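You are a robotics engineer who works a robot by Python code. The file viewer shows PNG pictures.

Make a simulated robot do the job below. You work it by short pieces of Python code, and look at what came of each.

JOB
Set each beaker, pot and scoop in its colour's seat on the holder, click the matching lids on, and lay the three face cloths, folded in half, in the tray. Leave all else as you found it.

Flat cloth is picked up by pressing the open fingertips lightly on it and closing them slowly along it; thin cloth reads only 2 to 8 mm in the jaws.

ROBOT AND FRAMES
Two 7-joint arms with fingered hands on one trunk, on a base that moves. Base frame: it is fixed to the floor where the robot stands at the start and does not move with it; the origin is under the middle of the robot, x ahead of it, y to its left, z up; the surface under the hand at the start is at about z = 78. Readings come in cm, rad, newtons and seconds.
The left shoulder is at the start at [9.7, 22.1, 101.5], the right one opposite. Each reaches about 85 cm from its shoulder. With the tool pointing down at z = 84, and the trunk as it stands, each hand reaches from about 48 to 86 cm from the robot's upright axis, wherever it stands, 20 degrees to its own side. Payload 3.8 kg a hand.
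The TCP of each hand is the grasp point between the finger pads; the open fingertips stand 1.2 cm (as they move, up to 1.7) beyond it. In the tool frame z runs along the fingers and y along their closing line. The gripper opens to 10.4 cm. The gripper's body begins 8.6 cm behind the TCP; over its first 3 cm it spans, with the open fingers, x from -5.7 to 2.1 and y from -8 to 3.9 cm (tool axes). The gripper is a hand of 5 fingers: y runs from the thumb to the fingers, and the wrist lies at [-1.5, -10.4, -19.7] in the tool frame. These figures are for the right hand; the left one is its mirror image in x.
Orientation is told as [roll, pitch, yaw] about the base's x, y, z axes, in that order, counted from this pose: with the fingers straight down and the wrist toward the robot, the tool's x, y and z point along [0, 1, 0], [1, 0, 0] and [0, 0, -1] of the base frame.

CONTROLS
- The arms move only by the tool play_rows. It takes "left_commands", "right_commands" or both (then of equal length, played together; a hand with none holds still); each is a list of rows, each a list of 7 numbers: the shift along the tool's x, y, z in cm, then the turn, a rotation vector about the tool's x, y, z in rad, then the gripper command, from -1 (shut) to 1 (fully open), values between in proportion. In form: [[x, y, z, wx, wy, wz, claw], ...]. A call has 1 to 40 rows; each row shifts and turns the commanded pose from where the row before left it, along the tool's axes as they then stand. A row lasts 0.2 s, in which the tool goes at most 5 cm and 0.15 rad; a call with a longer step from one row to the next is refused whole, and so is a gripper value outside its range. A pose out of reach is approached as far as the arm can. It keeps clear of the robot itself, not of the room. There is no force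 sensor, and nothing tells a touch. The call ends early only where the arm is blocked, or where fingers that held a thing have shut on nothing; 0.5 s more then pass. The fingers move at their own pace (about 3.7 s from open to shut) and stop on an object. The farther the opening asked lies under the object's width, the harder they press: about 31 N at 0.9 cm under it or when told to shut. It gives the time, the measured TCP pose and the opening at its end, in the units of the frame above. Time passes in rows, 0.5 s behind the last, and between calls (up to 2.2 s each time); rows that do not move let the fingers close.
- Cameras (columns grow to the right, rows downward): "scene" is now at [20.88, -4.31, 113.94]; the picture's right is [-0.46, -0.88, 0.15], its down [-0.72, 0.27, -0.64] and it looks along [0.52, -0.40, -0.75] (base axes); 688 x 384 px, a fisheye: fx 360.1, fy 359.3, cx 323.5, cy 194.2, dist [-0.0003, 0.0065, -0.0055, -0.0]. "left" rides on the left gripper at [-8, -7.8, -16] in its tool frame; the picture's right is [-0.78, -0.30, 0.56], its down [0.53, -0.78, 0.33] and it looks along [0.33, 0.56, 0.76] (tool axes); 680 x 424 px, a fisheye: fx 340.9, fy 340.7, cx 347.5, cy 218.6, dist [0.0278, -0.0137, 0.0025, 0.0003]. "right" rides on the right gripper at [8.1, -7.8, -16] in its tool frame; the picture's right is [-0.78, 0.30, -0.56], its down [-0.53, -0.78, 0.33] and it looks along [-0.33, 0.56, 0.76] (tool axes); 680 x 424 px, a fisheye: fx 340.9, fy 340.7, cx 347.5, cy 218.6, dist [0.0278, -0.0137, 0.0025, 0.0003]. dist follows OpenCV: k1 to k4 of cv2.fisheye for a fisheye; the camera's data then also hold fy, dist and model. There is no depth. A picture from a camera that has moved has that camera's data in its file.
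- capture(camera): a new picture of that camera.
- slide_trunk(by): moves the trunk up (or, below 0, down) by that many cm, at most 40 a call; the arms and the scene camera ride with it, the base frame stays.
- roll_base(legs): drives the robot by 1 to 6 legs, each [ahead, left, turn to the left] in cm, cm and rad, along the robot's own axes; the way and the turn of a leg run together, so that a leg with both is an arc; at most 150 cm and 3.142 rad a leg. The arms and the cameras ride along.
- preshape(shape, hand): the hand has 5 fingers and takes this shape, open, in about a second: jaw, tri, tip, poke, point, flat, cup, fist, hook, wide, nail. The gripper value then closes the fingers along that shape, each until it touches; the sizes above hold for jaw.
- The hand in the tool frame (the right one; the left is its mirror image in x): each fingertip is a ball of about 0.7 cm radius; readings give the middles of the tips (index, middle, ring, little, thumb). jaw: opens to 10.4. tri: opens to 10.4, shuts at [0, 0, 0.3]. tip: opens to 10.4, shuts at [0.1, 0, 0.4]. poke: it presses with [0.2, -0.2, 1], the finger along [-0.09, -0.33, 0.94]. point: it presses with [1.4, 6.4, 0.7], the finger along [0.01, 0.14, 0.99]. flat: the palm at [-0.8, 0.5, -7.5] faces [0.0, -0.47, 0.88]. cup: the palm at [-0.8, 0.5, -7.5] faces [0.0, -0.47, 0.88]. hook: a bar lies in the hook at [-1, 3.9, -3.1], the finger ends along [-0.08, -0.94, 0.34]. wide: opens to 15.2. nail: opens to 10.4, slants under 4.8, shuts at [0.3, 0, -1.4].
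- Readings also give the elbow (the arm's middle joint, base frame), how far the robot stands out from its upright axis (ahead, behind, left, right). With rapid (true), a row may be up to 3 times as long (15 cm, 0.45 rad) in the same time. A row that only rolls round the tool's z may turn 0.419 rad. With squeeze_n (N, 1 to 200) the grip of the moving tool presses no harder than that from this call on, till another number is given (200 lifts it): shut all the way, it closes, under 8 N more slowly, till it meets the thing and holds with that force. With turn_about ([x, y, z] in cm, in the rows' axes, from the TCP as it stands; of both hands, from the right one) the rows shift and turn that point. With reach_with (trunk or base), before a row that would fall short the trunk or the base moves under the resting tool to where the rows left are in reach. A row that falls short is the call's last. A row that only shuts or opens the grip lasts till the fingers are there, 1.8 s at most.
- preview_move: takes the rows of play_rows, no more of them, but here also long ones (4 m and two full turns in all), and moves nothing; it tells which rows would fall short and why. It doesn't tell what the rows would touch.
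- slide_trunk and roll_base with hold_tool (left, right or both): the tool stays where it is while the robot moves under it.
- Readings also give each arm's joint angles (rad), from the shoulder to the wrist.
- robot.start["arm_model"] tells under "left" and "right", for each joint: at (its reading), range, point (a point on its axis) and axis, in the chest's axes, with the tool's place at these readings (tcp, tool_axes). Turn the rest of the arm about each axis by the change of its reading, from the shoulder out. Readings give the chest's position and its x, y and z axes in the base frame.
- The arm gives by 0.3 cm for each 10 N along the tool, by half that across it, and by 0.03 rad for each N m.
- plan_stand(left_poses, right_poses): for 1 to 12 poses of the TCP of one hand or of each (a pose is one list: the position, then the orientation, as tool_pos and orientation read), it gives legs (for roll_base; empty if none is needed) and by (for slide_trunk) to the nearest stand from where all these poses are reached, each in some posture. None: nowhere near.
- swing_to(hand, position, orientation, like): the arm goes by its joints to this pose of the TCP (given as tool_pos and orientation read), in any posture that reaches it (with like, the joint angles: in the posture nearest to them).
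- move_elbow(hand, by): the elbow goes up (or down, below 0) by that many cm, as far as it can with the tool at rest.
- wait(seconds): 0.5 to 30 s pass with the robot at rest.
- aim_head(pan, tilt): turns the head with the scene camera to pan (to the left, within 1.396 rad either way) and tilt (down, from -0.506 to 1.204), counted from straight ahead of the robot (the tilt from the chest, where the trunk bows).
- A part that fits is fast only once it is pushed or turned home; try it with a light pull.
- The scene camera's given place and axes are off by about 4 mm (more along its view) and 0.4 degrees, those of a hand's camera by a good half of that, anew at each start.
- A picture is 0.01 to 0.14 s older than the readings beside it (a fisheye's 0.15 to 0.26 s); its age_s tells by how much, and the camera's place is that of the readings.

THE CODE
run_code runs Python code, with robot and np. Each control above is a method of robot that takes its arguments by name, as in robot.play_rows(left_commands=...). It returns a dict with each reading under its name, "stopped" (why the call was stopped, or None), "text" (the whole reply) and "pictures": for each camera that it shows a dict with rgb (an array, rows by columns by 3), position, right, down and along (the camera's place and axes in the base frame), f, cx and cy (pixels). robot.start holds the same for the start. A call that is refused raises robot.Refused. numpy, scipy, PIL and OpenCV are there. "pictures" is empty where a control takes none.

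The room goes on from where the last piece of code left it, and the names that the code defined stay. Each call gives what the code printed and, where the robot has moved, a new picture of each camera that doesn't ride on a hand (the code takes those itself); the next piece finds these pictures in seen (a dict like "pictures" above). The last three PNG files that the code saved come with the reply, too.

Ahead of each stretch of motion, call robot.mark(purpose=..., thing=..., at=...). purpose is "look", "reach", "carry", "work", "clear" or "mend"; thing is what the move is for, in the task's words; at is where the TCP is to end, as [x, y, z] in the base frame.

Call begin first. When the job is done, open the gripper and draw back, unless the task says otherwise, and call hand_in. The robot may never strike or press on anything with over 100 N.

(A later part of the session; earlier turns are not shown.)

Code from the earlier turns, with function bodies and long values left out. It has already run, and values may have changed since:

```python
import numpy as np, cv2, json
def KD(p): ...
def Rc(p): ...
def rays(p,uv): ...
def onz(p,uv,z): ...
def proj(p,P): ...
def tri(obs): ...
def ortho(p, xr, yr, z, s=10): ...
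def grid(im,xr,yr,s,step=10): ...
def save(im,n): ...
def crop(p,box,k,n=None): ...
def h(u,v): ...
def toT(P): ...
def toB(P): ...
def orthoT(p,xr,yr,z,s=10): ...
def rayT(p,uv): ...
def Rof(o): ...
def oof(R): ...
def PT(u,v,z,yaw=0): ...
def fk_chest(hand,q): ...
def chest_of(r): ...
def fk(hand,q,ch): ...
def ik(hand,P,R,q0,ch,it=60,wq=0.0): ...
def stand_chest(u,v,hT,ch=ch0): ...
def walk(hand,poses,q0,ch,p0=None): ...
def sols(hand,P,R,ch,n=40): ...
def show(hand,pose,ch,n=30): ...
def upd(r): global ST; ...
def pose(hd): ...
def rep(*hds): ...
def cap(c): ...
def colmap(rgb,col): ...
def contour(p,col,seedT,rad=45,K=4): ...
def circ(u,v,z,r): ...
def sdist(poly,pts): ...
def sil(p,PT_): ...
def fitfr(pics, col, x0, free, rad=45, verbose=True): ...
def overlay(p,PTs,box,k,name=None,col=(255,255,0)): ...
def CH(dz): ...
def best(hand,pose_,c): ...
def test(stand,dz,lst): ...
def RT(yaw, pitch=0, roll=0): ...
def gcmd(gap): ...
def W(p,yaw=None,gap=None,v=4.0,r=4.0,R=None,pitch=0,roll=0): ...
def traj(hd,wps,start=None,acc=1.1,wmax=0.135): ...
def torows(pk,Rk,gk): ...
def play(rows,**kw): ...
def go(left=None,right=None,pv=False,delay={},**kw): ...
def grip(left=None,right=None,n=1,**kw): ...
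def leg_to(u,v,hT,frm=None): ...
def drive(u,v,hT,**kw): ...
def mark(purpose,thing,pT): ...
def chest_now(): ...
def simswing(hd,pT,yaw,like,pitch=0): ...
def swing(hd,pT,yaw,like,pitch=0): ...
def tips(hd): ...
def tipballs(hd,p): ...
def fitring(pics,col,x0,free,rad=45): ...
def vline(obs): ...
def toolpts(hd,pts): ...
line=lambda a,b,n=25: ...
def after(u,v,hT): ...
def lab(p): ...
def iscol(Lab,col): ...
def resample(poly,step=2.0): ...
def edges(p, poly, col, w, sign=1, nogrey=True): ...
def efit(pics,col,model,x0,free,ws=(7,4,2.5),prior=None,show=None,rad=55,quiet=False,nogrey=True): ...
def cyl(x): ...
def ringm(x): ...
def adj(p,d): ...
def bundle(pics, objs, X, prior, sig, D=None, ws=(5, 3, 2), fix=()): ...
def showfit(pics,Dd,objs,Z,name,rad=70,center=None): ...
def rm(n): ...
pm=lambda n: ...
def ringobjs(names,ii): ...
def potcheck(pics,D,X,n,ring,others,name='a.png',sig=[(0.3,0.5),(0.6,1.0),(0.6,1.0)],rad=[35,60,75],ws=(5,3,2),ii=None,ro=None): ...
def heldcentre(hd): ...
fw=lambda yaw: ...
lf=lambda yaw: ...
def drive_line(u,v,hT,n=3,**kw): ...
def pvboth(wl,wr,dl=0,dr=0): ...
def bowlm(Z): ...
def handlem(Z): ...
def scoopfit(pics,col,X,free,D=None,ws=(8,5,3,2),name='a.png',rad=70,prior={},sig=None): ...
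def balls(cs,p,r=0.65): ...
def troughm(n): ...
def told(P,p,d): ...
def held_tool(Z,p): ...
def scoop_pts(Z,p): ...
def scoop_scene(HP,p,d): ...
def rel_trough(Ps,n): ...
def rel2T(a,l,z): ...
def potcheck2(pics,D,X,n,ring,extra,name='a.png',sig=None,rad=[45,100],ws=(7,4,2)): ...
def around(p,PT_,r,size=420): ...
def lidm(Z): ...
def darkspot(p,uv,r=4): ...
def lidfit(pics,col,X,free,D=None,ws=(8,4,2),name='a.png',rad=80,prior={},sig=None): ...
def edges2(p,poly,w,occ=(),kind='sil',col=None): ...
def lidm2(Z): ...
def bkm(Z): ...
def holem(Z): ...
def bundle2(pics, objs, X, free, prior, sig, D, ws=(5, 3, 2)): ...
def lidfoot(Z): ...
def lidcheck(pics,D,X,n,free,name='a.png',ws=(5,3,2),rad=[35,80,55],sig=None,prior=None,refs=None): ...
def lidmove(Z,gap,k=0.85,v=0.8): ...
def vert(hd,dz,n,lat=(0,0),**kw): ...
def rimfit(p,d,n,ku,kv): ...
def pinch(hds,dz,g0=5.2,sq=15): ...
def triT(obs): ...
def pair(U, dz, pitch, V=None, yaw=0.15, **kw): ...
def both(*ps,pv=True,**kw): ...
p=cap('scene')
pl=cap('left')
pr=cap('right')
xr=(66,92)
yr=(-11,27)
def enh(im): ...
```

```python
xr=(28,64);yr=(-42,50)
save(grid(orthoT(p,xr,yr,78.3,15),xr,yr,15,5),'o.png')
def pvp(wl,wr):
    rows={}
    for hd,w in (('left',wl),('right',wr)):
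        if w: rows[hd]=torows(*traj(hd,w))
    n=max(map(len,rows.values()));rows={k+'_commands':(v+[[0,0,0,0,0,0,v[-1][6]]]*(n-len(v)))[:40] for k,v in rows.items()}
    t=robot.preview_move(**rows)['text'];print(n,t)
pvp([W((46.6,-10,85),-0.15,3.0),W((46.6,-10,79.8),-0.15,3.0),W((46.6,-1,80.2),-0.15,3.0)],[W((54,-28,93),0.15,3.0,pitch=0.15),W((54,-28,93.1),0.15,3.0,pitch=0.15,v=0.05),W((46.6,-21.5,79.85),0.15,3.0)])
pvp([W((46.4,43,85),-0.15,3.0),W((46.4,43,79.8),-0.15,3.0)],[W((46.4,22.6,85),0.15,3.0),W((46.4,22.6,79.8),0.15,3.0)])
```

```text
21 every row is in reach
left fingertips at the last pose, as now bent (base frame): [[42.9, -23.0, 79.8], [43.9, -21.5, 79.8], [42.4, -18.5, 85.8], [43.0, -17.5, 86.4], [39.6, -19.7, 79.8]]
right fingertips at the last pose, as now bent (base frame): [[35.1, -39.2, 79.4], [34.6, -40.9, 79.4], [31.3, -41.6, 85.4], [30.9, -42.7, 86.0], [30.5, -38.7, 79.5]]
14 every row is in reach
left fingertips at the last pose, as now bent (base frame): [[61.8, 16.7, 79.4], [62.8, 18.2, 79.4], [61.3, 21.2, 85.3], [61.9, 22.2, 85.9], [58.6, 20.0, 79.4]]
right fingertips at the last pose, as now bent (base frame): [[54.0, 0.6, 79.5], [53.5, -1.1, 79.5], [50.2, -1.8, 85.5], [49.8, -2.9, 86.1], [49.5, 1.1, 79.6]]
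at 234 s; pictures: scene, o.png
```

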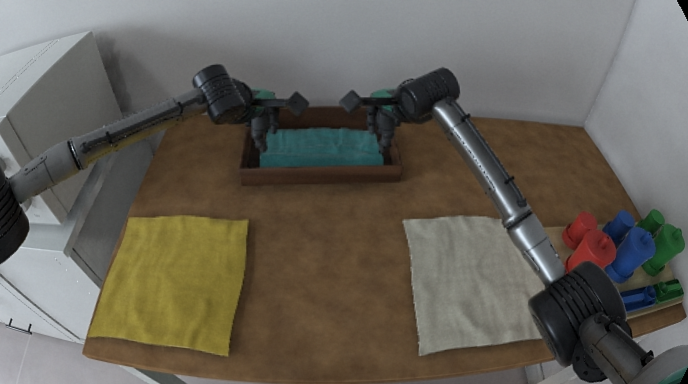

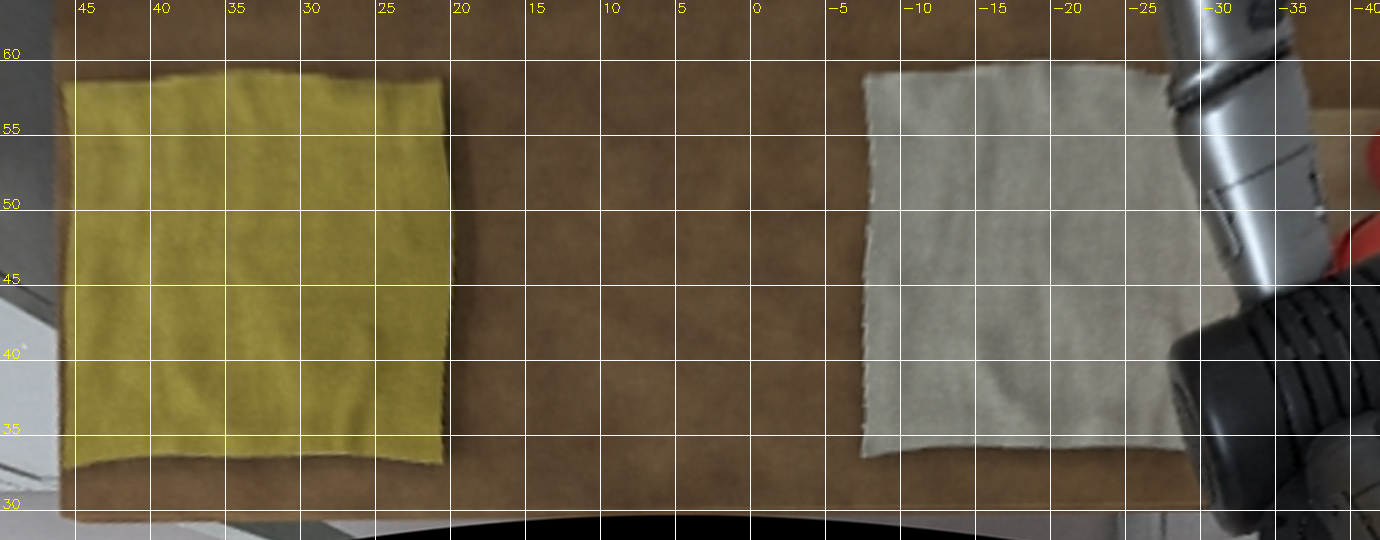

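```python
def prof(pic,pts,z0):
    c=toT(np.array(pic['position']));P0=toT(onz(pic,pts[0],z0));out=[]
    for uv in pts:
        Q=toT(onz(pic,uv,z0));d=Q-c
        # plane through P0 along the tray's depth direction
        n=np.array([-0.036,1,0]);t=(P0-c)@n/(d@n);out.append(c+t*d)
    out=np.array(out);L=np.linalg.norm(np.diff(out,axis=0),axis=1).sum();print(out.round(1).tolist(),'len',L.round(1))
B=[(543,73),(450,120),(365,162),(262,193),(235,188),(185,203),(140,255),(112,305),(120,330)]
prof(pr,[(30+a/4,30+b/4) for a,b in B],80.2)
A=[(795,83),(870,103),(940,140),(985,145),(1030,190),(1075,222),(1120,200),(1160,210),(1200,250),(1215,295),(1200,330)]
prof(pl,[(330+a/4,40+b/4) for a,b in A],79.7)
```

```text
[[84.1, 21.6, 80.2], [81.0, 21.5, 80.0], [78.3, 21.4, 80.0], [75.2, 21.3, 80.7], [74.4, 21.3, 81.3], [73.1, 21.2, 81.6], [72.0, 21.2, 80.9], [71.3, 21.2, 79.9], [71.5, 21.2, 79.1]] len 14.7
[[84.8, -4.7, 79.7], [82.0, -4.8, 80.3], [79.8, -4.9, 80.3], [78.3, -5.0, 80.9], [77.2, -5.0, 80.3], [75.9, -5.0, 80.1], [74.6, -5.1, 81.5], [73.6, -5.1, 81.9], [72.6, -5.2, 81.5], [72.2, -5.2, 80.5], [72.6, -5.2, 79.2]] len 15.8
at 234 s; pictures: none, as the robot has not moved
```

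```python
for nm,uv,z in [('L far',(335,447),79.3),('L roll',(299,600),80.5),('R far',(872,457),79.3),('R roll',(918,600),80.5),('R valley',(893,545),79.5)]:
    print(nm,toT(onz(p,(200+uv[0]/5,40+uv[1]/5),z)).round(1))
print(toT(np.array(pl['position'])),toT(np.array(pr['position'])),toT(np.array(p['position'])))
# stereo between the two hand cameras on matching wrinkles
def px(a,o): return (o[0]+a[0]/4,o[1]+a[1]/4)
for a,b in [((985,145),(1210,905)),((1075,222),(1150,1010)),((1130,200),(1160,1045)),((688,420),(850,612)),((470,752),(545,480)),((160,1000),(235,188)),((240,1130),(112,312)),((590,245),(1040,520))]:
    print(triT([pl,pr],[px(a,(330,40)),px(b,(30,30))]) if True else '')
```

```text
L far [83.9 20.1 79.3]
L roll [72.3 19.9 80.5]
R far [83.4 -4.4 79.3]
R roll [72.6 -5.2 80.5]
R valley [77.1 -4.7 79.5]
[ 60.4   10.63 102.24] [ 60.41   3.26 102.36] [ 19.11   6.33 129.68]
Traceback (most recent call last):
  File "code102", line 7, in <module>
    print(triT([pl,pr],[px(a,(330,40)),px(b,(30,30))]) if True else '')
          ~~~~^^^^^^^^^^^^^^^^^^^^^^^^^^^^^^^^^^^^^^^^
TypeError: triT() takes 1 positional argument but 2 were given
at 234 s; pictures: none, as the robot has not moved
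```

```python
for a,b in [((985,145),(1210,905)),((1075,222),(1150,1010)),((1130,200),(1160,1045)),((688,420),(850,612)),((470,752),(545,480)),((160,1000),(235,188)),((240,1130),(112,312)),((590,245),(1040,520))]:
    print(triT([(pl,px(a,(330,40))),(pr,px(b,(30,30)))]))
```

```text
[76.01 -2.92 83.73] [[np.float64(-0.2), np.float64(-0.3)], [np.float64(-0.2), np.float64(0.3)]]
[76.01 -2.92 83.73]
[74.23 -3.32 82.52] [[np.float64(0.0), np.float64(0.0)], [np.float64(0.0), np.float64(-0.0)]]
[74.23 -3.32 82.52]
[72.69 -3.24 84.12] [[np.float64(-0.0), np.float64(-0.0)], [np.float64(-0.0), np.float64(0.0)]]
[72.69 -3.24 84.12]
[75.21  5.37 84.13] [[np.float64(-0.1), np.float64(-0.1)], [np.float64(-0.1), np.float64(0.1)]]
[75.21  5.37 84.13]
[75.37 11.97 80.33] [[np.float64(-0.7), np.float64(-1.0)], [np.float64(-0.8), np.float64(0.8)]]
[75.37 11.97 80.33]
[71.68 17.81 85.3 ] [[np.float64(-0.5), np.float64(-0.7)], [np.float64(-0.6), np.float64(0.6)]]
[71.68 17.81 85.3 ]
[69.51 18.   83.8 ] [[np.float64(1.5), np.float64(2.0)], [np.float64(1.6), np.float64(-1.8)]]
[69.51 18.   83.8 ]
[79.56  4.11 84.63] [[np.float64(-0.1), np.float64(-0.1)], [np.float64(-0.1), np.float64(0.1)]]
[79.56  4.11 84.63]
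at 234 s; pictures: none, as the robot has not moved
```

```python
mark('reach','white face cloth',(47.3,-10.2,79.8))
ok=both((W((47.3,-10.2,84.0),-0.15,5.2,pitch=0.0,v=3.5),W((53,-29,93),0.15,5.2,pitch=0.15,v=3.5)))
p=cap('scene');pl=cap('left');pr=cap('right')
xr=(29,64);yr=(-40,0)
save(np.hstack([grid(orthoT(pl,xr,yr,78.7,16),xr,yr,16,5),grid(orthoT(pr,xr,yr,79.2,16),xr,yr,16,5)]),'o.png')
save(np.hstack([pl['rgb'],pr['rgb']]),'h.png')
```

```text
t 237.6 base T [5.45 6.21] 0.013 chest z 117.07 out [54.0, 38.0, 34.0, 53.0]
left T [ 47.16 -10.19  83.95] rpy 0.000 -0.005 -0.157 gap 5.15 elbow [ 36.18  25.88 104.3 ] q [ 1.26  0.01 -1.58  1.65  0.49 -1.52  1.48]
right T [ 52.97 -28.97  92.89] rpy 0.000 -0.154 0.156 gap 5.02 elbow [ 10.07 -39.3   98.81] q [-0.06  0.89  0.33  2.16  0.92 -1.2   0.15]
at 238 s; pictures: scene, o.png, h.png
```

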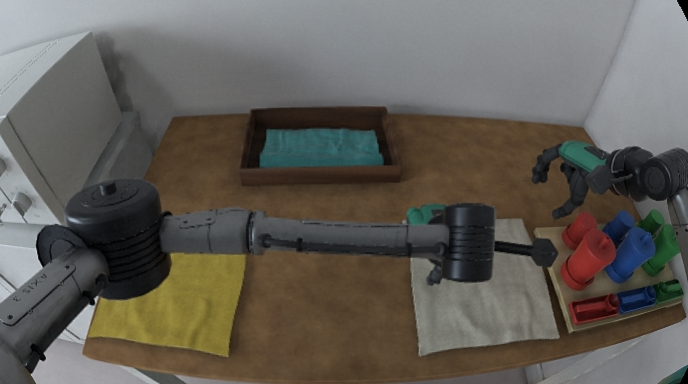

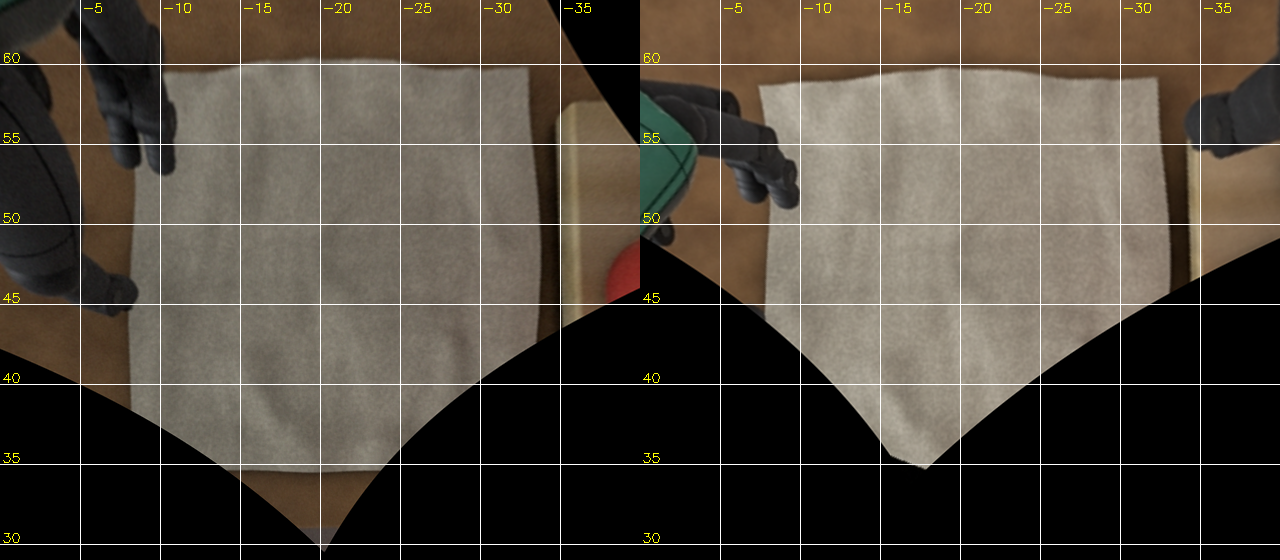

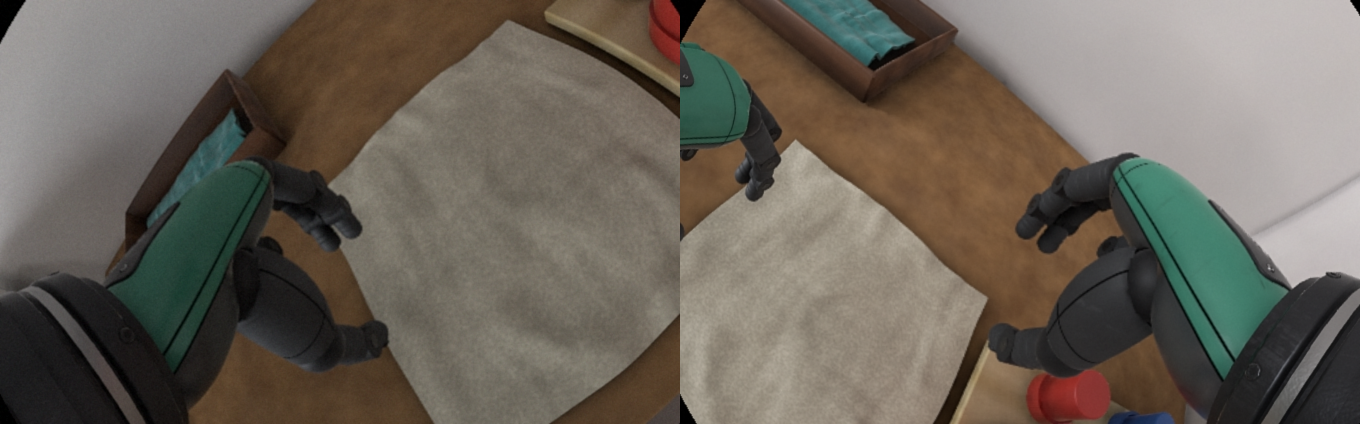

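```python
save(enh(crop(pr,(120,0,290,100),8)),'a.png');save(enh(crop(pl,(180,60,300,170),8)),'b.png');print(tips('left'))
```

```text
[[ 50.32 -11.65  83.55]
 [ 50.55 -10.    83.57]
 [ 46.89  -7.63  89.62]
 [ 46.97  -6.37  90.11]
 [ 43.79  -9.62  83.66]]
at 238 s; pictures: a.png, b.png
```

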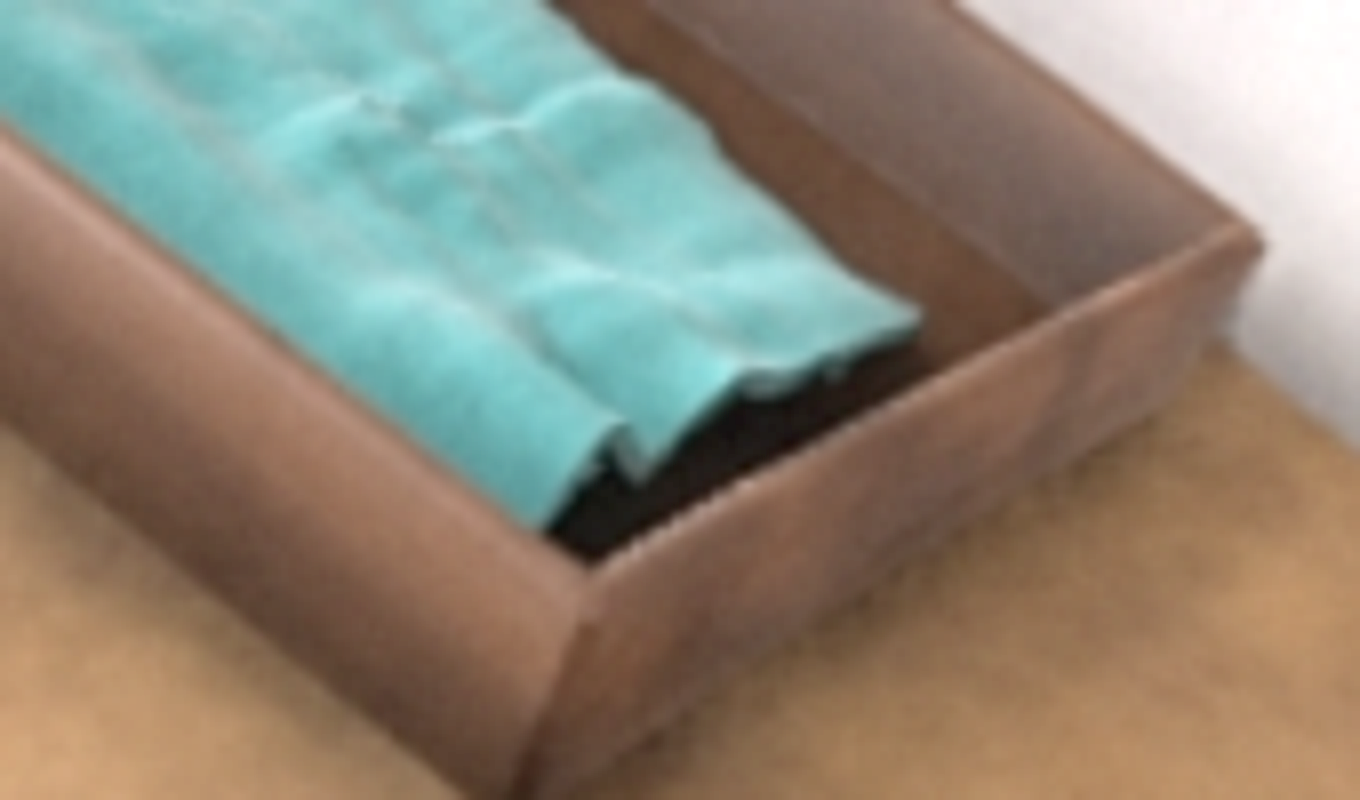

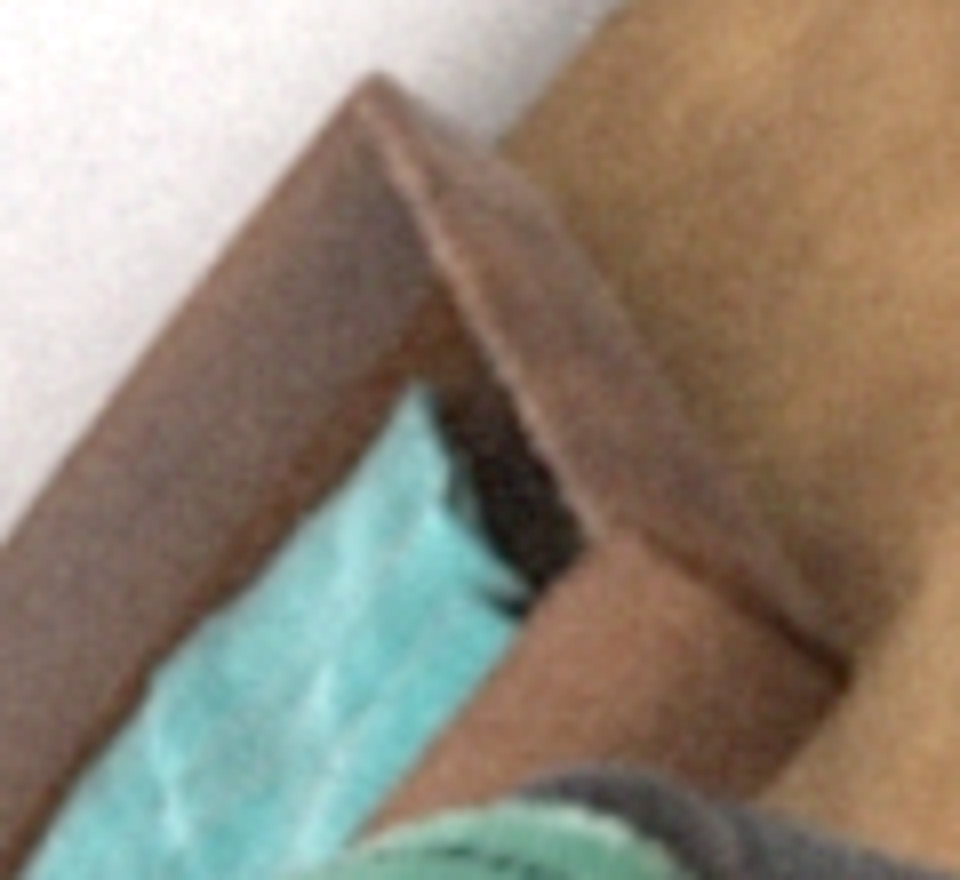

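```python
def onv(pic,uv,v):
    c=toT(np.array(pic['position']));d=toT(onz(pic,uv,79))-c;return (c+d*(v-c[1])/d[1]).round(1)
for a in [(920,318),(835,378),(770,398),(735,378),(640,478),(618,425),(545,525)]:
    uv=(120+a[0]/8,a[1]/8);print(a,toT(onz(pr,uv,80.0)).round(1),onv(pr,uv,-4.6))
im=crop(pr,(185,25,245,75),20).astype(float);save(np.clip((im/140)**0.55*255,0,255).astype(np.uint8),'a.png')
im=crop(pl,(215,95,260,145),20).astype(float);save(np.clip((im/120)**0.55*255,0,255).astype(np.uint8),'b.png')
```

```text
(920, 318) [83.9 -3.6 80. ] [81.7 -4.6 81.4]
(835, 378) [80.7 -4.1 80. ] [79.7 -4.6 80.7]
(770, 398) [79. -4. 80.] [77.8 -4.6 80.9]
(735, 378) [78.8 -3.3 80. ] [76.3 -4.6 81.9]
(640, 478) [75.1 -4.4 80. ] [74.7 -4.6 80.3]
(618, 425) [75.8 -3.2 80. ] [73.3 -4.6 82. ]
(545, 525) [72.8 -4.4 80. ] [72.5 -4.6 80.3]
at 238 s; pictures: a.png, b.png
```

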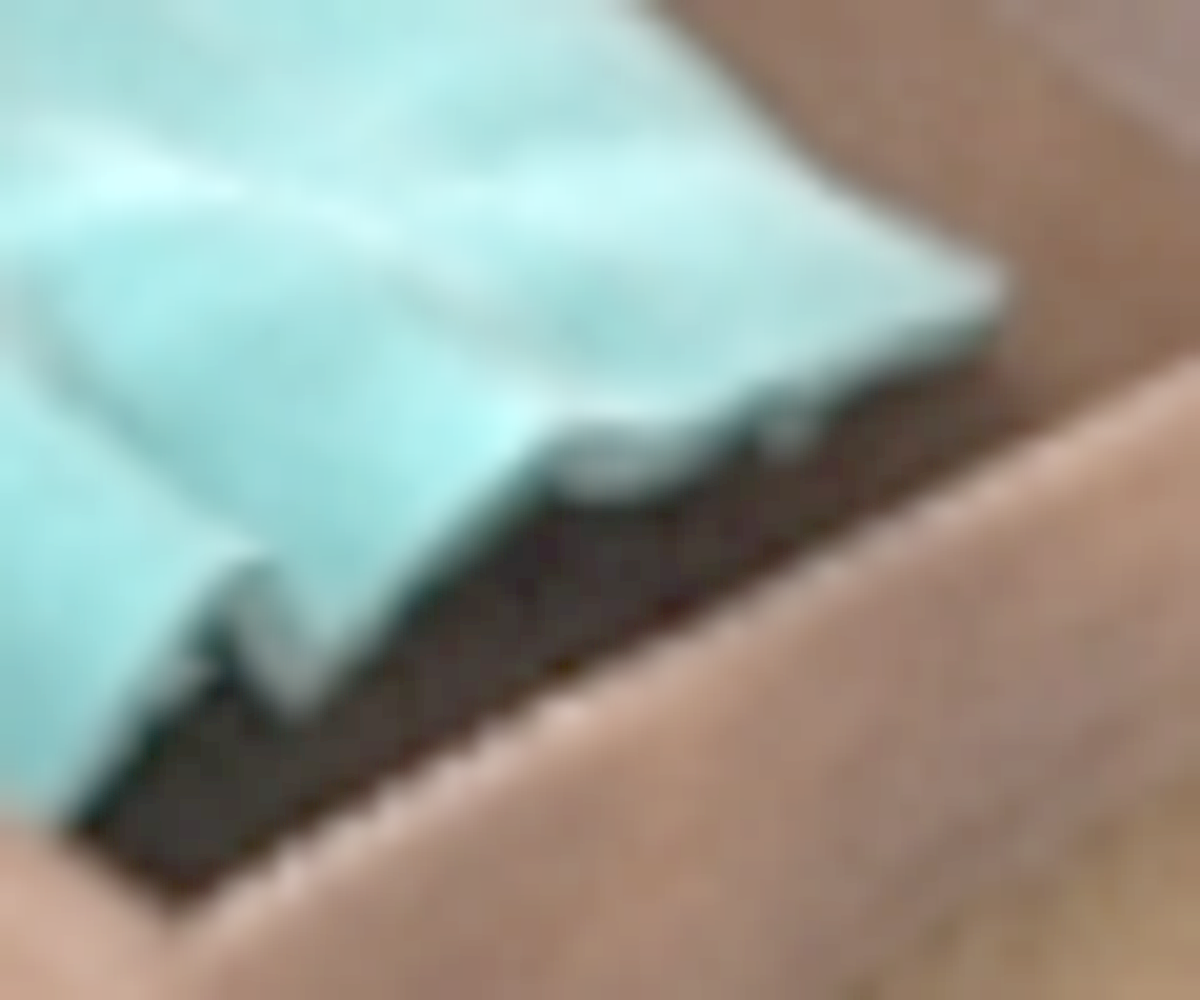

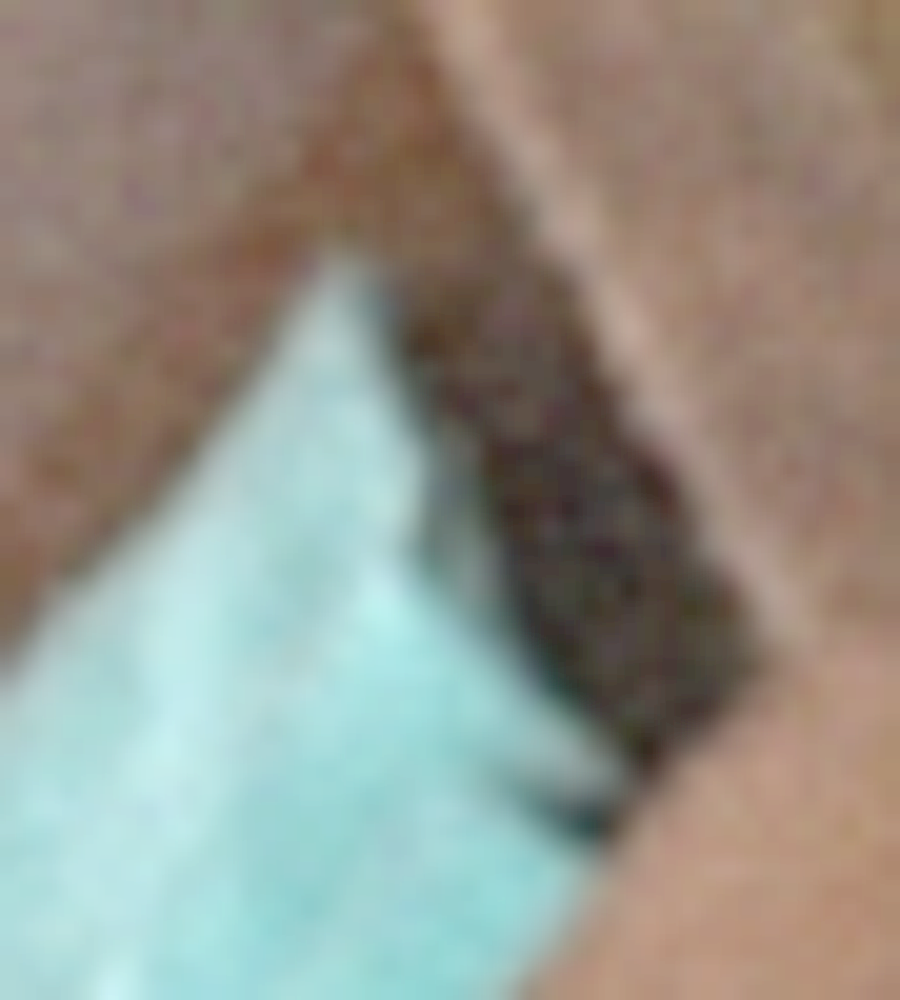

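```python
mark('mend','teal face cloth',(74.2,7.7,81.4))
ok=both(pair(74.2,6.8,0.0,gap=3.6,v=3.5))
p=cap('scene');pl=cap('left');pr=cap('right')
xr=(66,92);yr=(-11,27)
save(np.hstack([grid(orthoT(pl,xr,yr,80.9,18),xr,yr,18,5),grid(orthoT(pr,xr,yr,81.4,18),xr,yr,18,5)]),'o.png')
save(np.hstack([pl['rgb'],pr['rgb']]),'h.png');print(tips('left'),tips('right'))
```

```text
t 240.8 base T [5.45 6.21] 0.013 chest z 117.04 out [76.0, 38.0, 39.0, 34.0]
left T [73.94 17.74 86.41] rpy -0.002 0.005 -0.111 gap 3.6 elbow [ 36.24  38.2  109.2 ] q [ 1.41  0.43 -1.4   1.12  0.93 -0.97  0.68]
right T [74.66 -2.8  86.68] rpy -0.002 0.002 0.180 gap 3.66 elbow [ 34.84 -19.   101.  ] q [ 1.04  0.17 -0.61  1.08  0.42 -1.19  0.29]
[[76.29 16.56 85.93]
 [76.5  18.36 86.02]
 [73.61 20.29 92.08]
 [73.64 21.56 92.57]
 [71.32 17.95 86.15]] [[76.96 -1.42 86.32]
 [77.3  -3.25 86.31]
 [74.4  -5.39 92.28]
 [74.51 -6.51 92.86]
 [72.15 -3.28 86.51]]
at 241 s; pictures: scene, o.png, h.png
```

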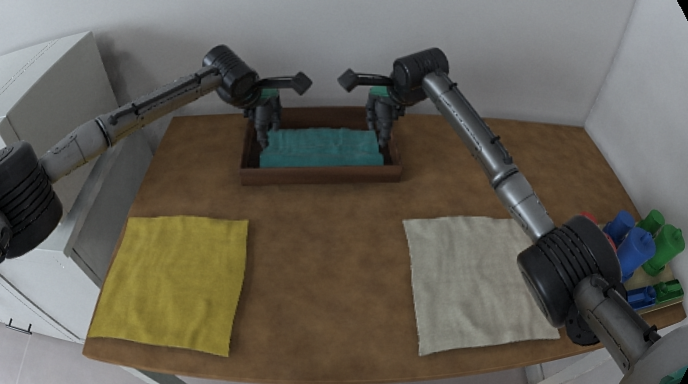

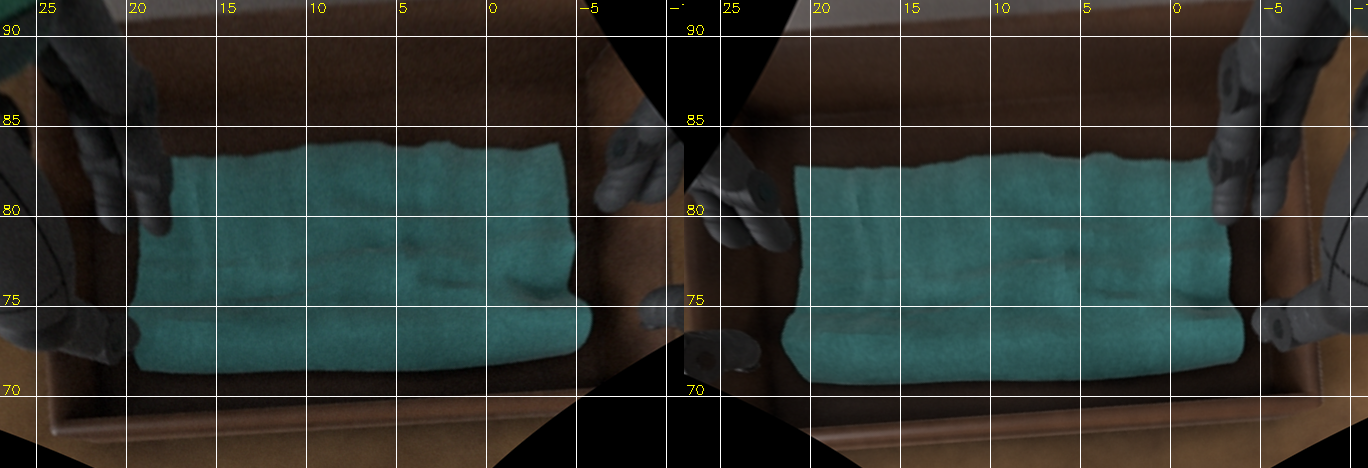

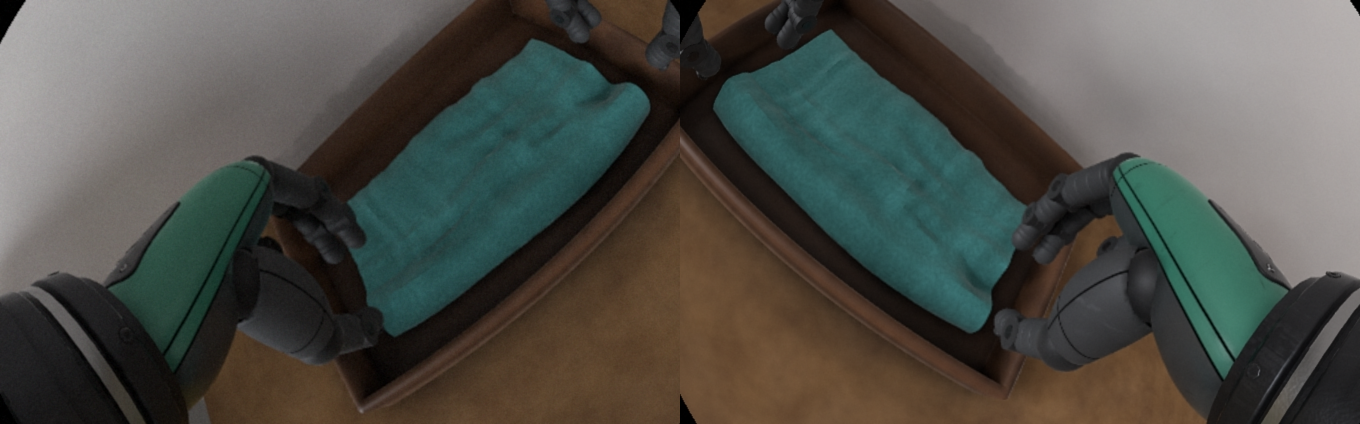

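```python
def two(ul,ur,dzl,dzr=None,vl=17.4,vr=-2.0,pitch=0,**kw):
    dzr=dzl if dzr is None else dzr
    return (W((ul,vl,79.65+dzl),-0.114,pitch=pitch,**kw),W((ur,vr,79.8+dzr),0.186,pitch=pitch,**kw))
both(two(73.8,74.3,3.5,v=1.5),two(73.8,74.3,1.65,v=0.7))
p=cap('scene');pl=cap('left');pr=cap('right')
save(np.hstack([enh(crop(pl,(270,170,480,400),3)),enh(crop(pr,(200,170,410,400),3))]),'a.png')
save(np.hstack([pl['rgb'],pr['rgb']]),'h.png');print(tips('left'),tips('right'))
```

```text
t 243.0 base T [5.45 6.21] 0.013 chest z 117.04 out [75.0, 38.0, 38.0, 34.0]
left T [73.82 17.41 81.29] rpy 0.000 -0.003 -0.108 gap 3.6 elbow [ 35.91  37.05 106.91] q [ 1.32  0.39 -1.41  1.04  0.86 -0.88  0.71]
right T [74.25 -1.97 81.51] rpy 0.009 0.000 0.188 gap 3.66 elbow [ 33.89 -18.24  99.5 ] q [ 0.99  0.15 -0.63  1.    0.39 -1.07  0.29]
[[76.18 16.24 80.83]
 [76.38 18.04 80.92]
 [73.44 19.96 86.96]
 [73.45 21.23 87.45]
 [71.2  17.62 81.01]] [[76.54 -0.57 81.17]
 [76.9  -2.4  81.13]
 [74.01 -4.62 87.08]
 [74.13 -5.76 87.65]
 [71.75 -2.48 81.33]]
at 243 s; pictures: scene, a.png, h.png
```

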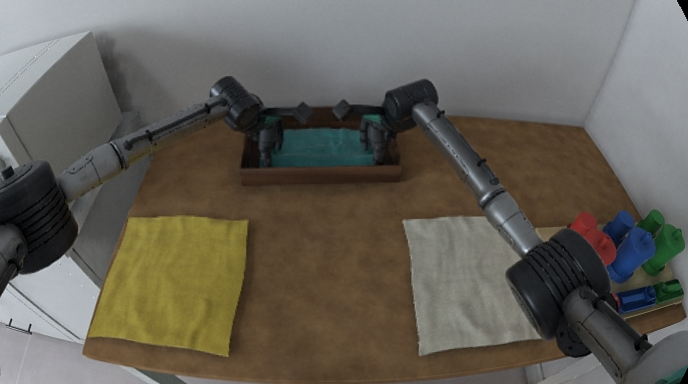

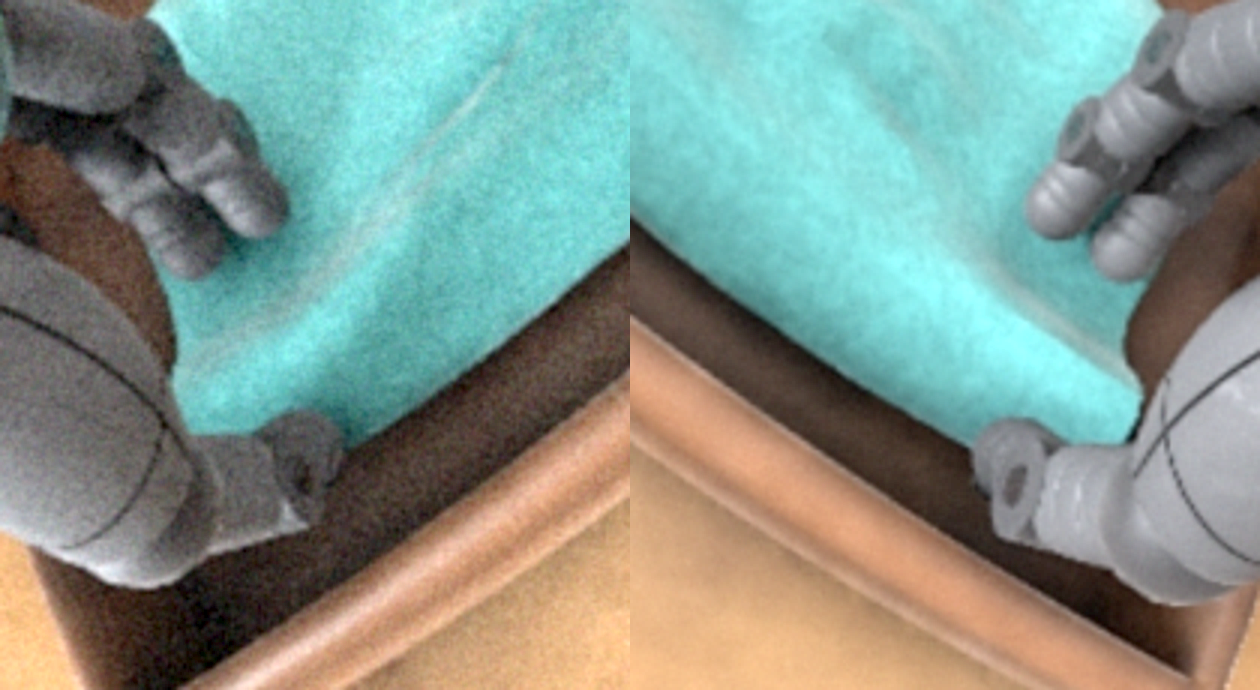

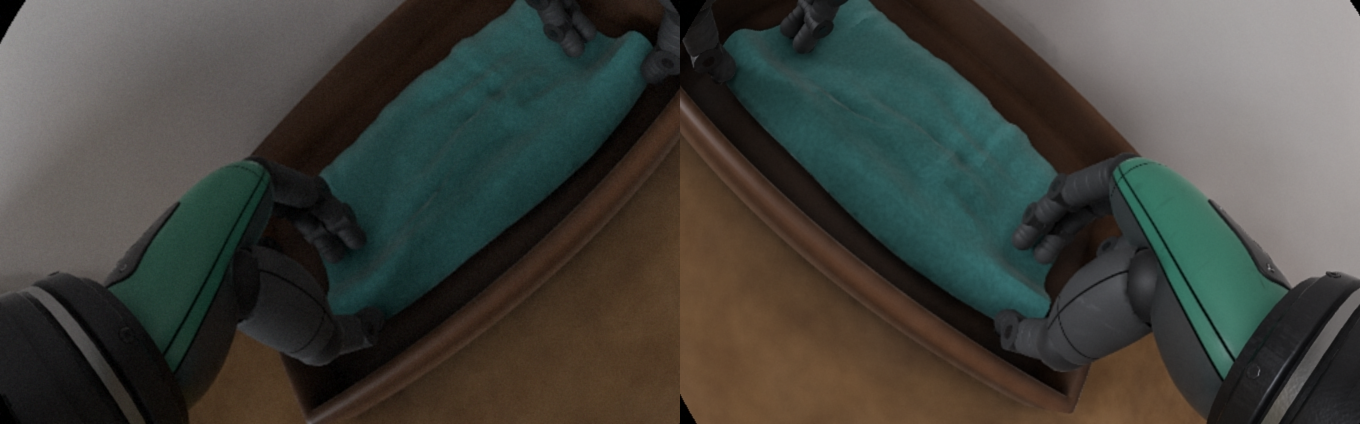

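```python
gs=[3.2,2.8,2.4,2.0,1.6]
rows={hd:[[0,-0.12,0,0,0,0,gcmd(g)] for g in gs]+[[0,0,0,0,0,0,-1.0]]*2 for hd in ('left','right')}
play(rows,squeeze_n=15);rep()
p=cap('scene');pl=cap('left');pr=cap('right')
save(np.hstack([enh(crop(pl,(270,170,480,400),3)),enh(crop(pr,(200,170,410,400),3))]),'a.png')
save(np.hstack([pl['rgb'],pr['rgb']]),'h.png')
save(np.hstack([grid(orthoT(pl,xr,yr,79.7,18),xr,yr,18,5),grid(orthoT(pr,xr,yr,80.2,18),xr,yr,18,5)]),'o.png')
```

```text
t 245.1 base T [5.45 6.21] 0.013 chest z 117.04 out [74.0, 38.0, 38.0, 34.0]
left T [73.22 17.48 81.3 ] rpy 0.000 -0.003 -0.108 gap 1.22 elbow [ 35.67  37.73 106.91] q [ 1.32  0.41 -1.41  1.09  0.84 -0.89  0.73]
right T [73.64 -2.06 81.56] rpy 0.009 0.000 0.187 gap 1.25 elbow [ 33.54 -18.65  98.99] q [ 0.96  0.16 -0.63  1.05  0.39 -1.09  0.3 ]
at 245 s; pictures: scene, a.png, h.png, o.png
```

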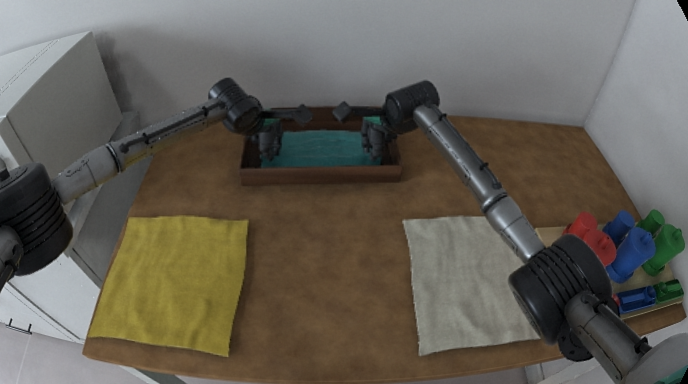

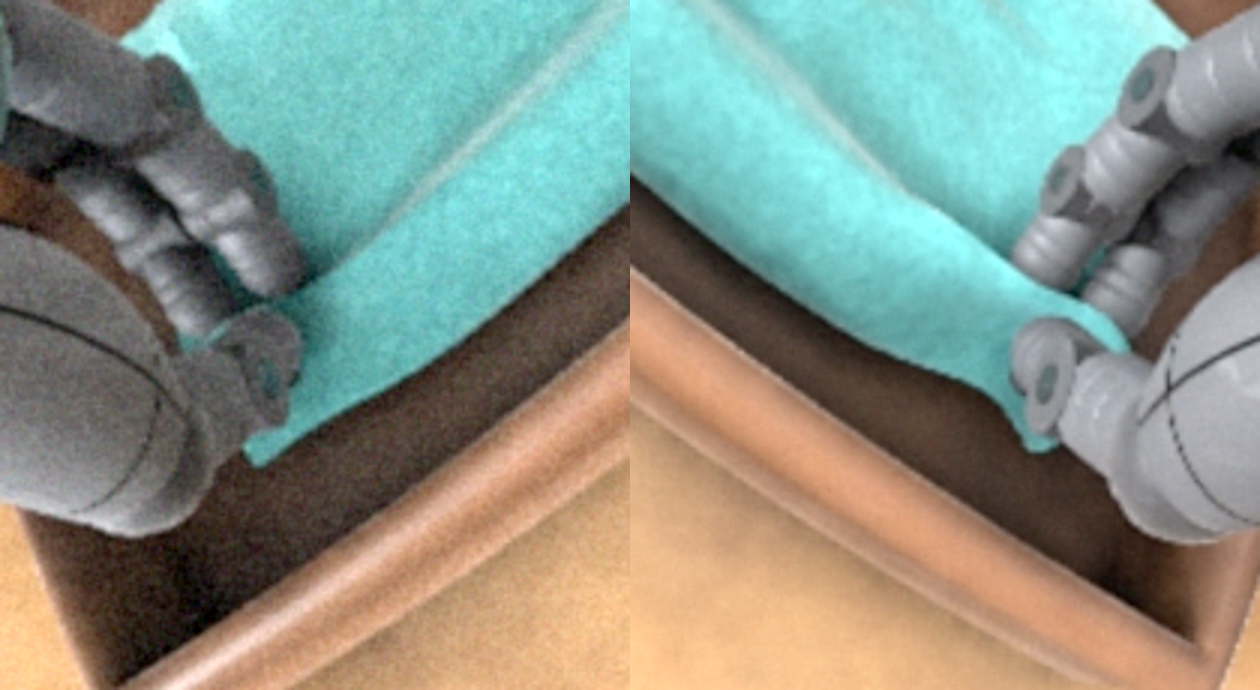

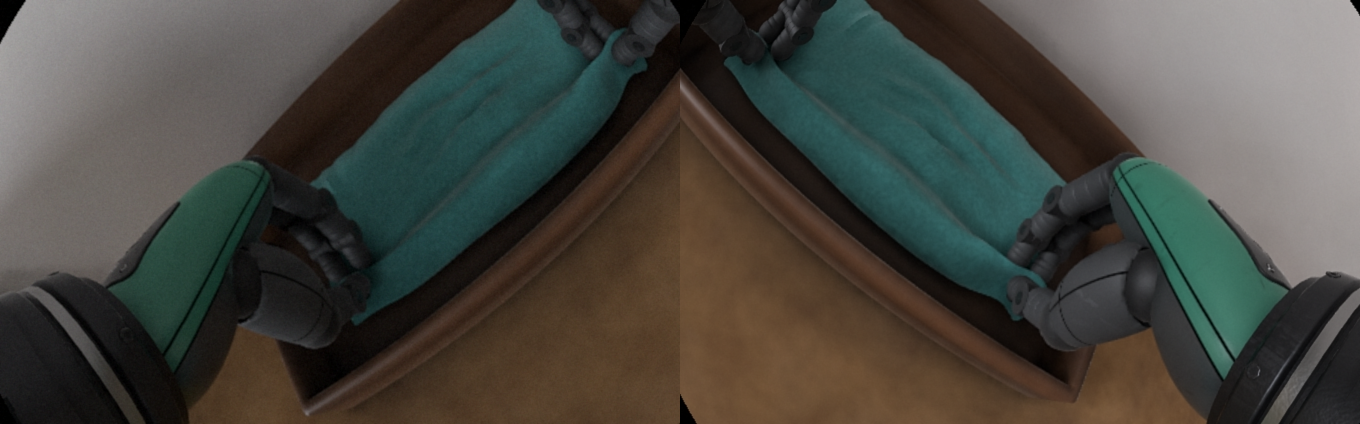

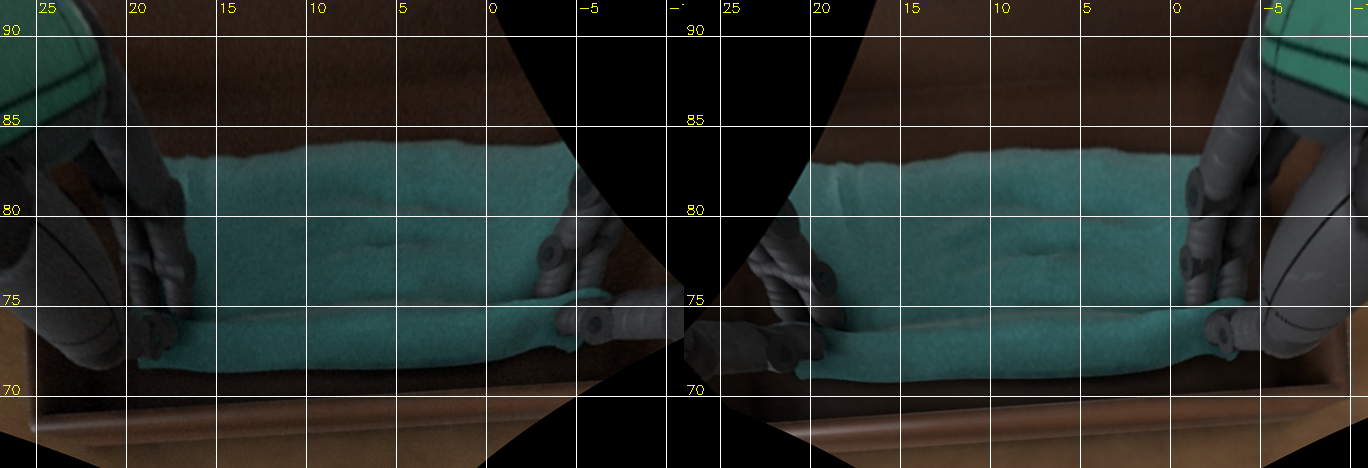

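```python
both(two(73.1,73.2,3.0,3.4,v=0.45))
p=cap('scene');pl=cap('left');pr=cap('right')
save(np.hstack([enh(crop(pl,(270,170,480,400),3)),enh(crop(pr,(200,170,410,400),3))]),'a.png')
save(np.hstack([pl['rgb'],pr['rgb']]),'h.png')
save(enh(np.hstack([grid(orthoT(pl,xr,yr,79.7,18),xr,yr,18,5),grid(orthoT(pr,xr,yr,80.2,18),xr,yr,18,5)])),'o.png')
```

```text
t 246.4 base T [5.45 6.21] 0.013 chest z 117.04 out [73.0, 38.0, 39.0, 34.0]
left T [73.08 17.45 82.63] rpy 0.002 -0.003 -0.117 gap 0.73 elbow [ 35.72  38.17 107.31] q [ 1.33  0.43 -1.4   1.12  0.85 -0.92  0.72]
right T [73.19 -2.   83.14] rpy 0.000 0.002 0.187 gap 0.82 elbow [ 33.49 -19.01  99.  ] q [ 0.96  0.18 -0.63  1.11  0.38 -1.15  0.31]
at 246 s; pictures: scene, a.png, h.png, o.png
```

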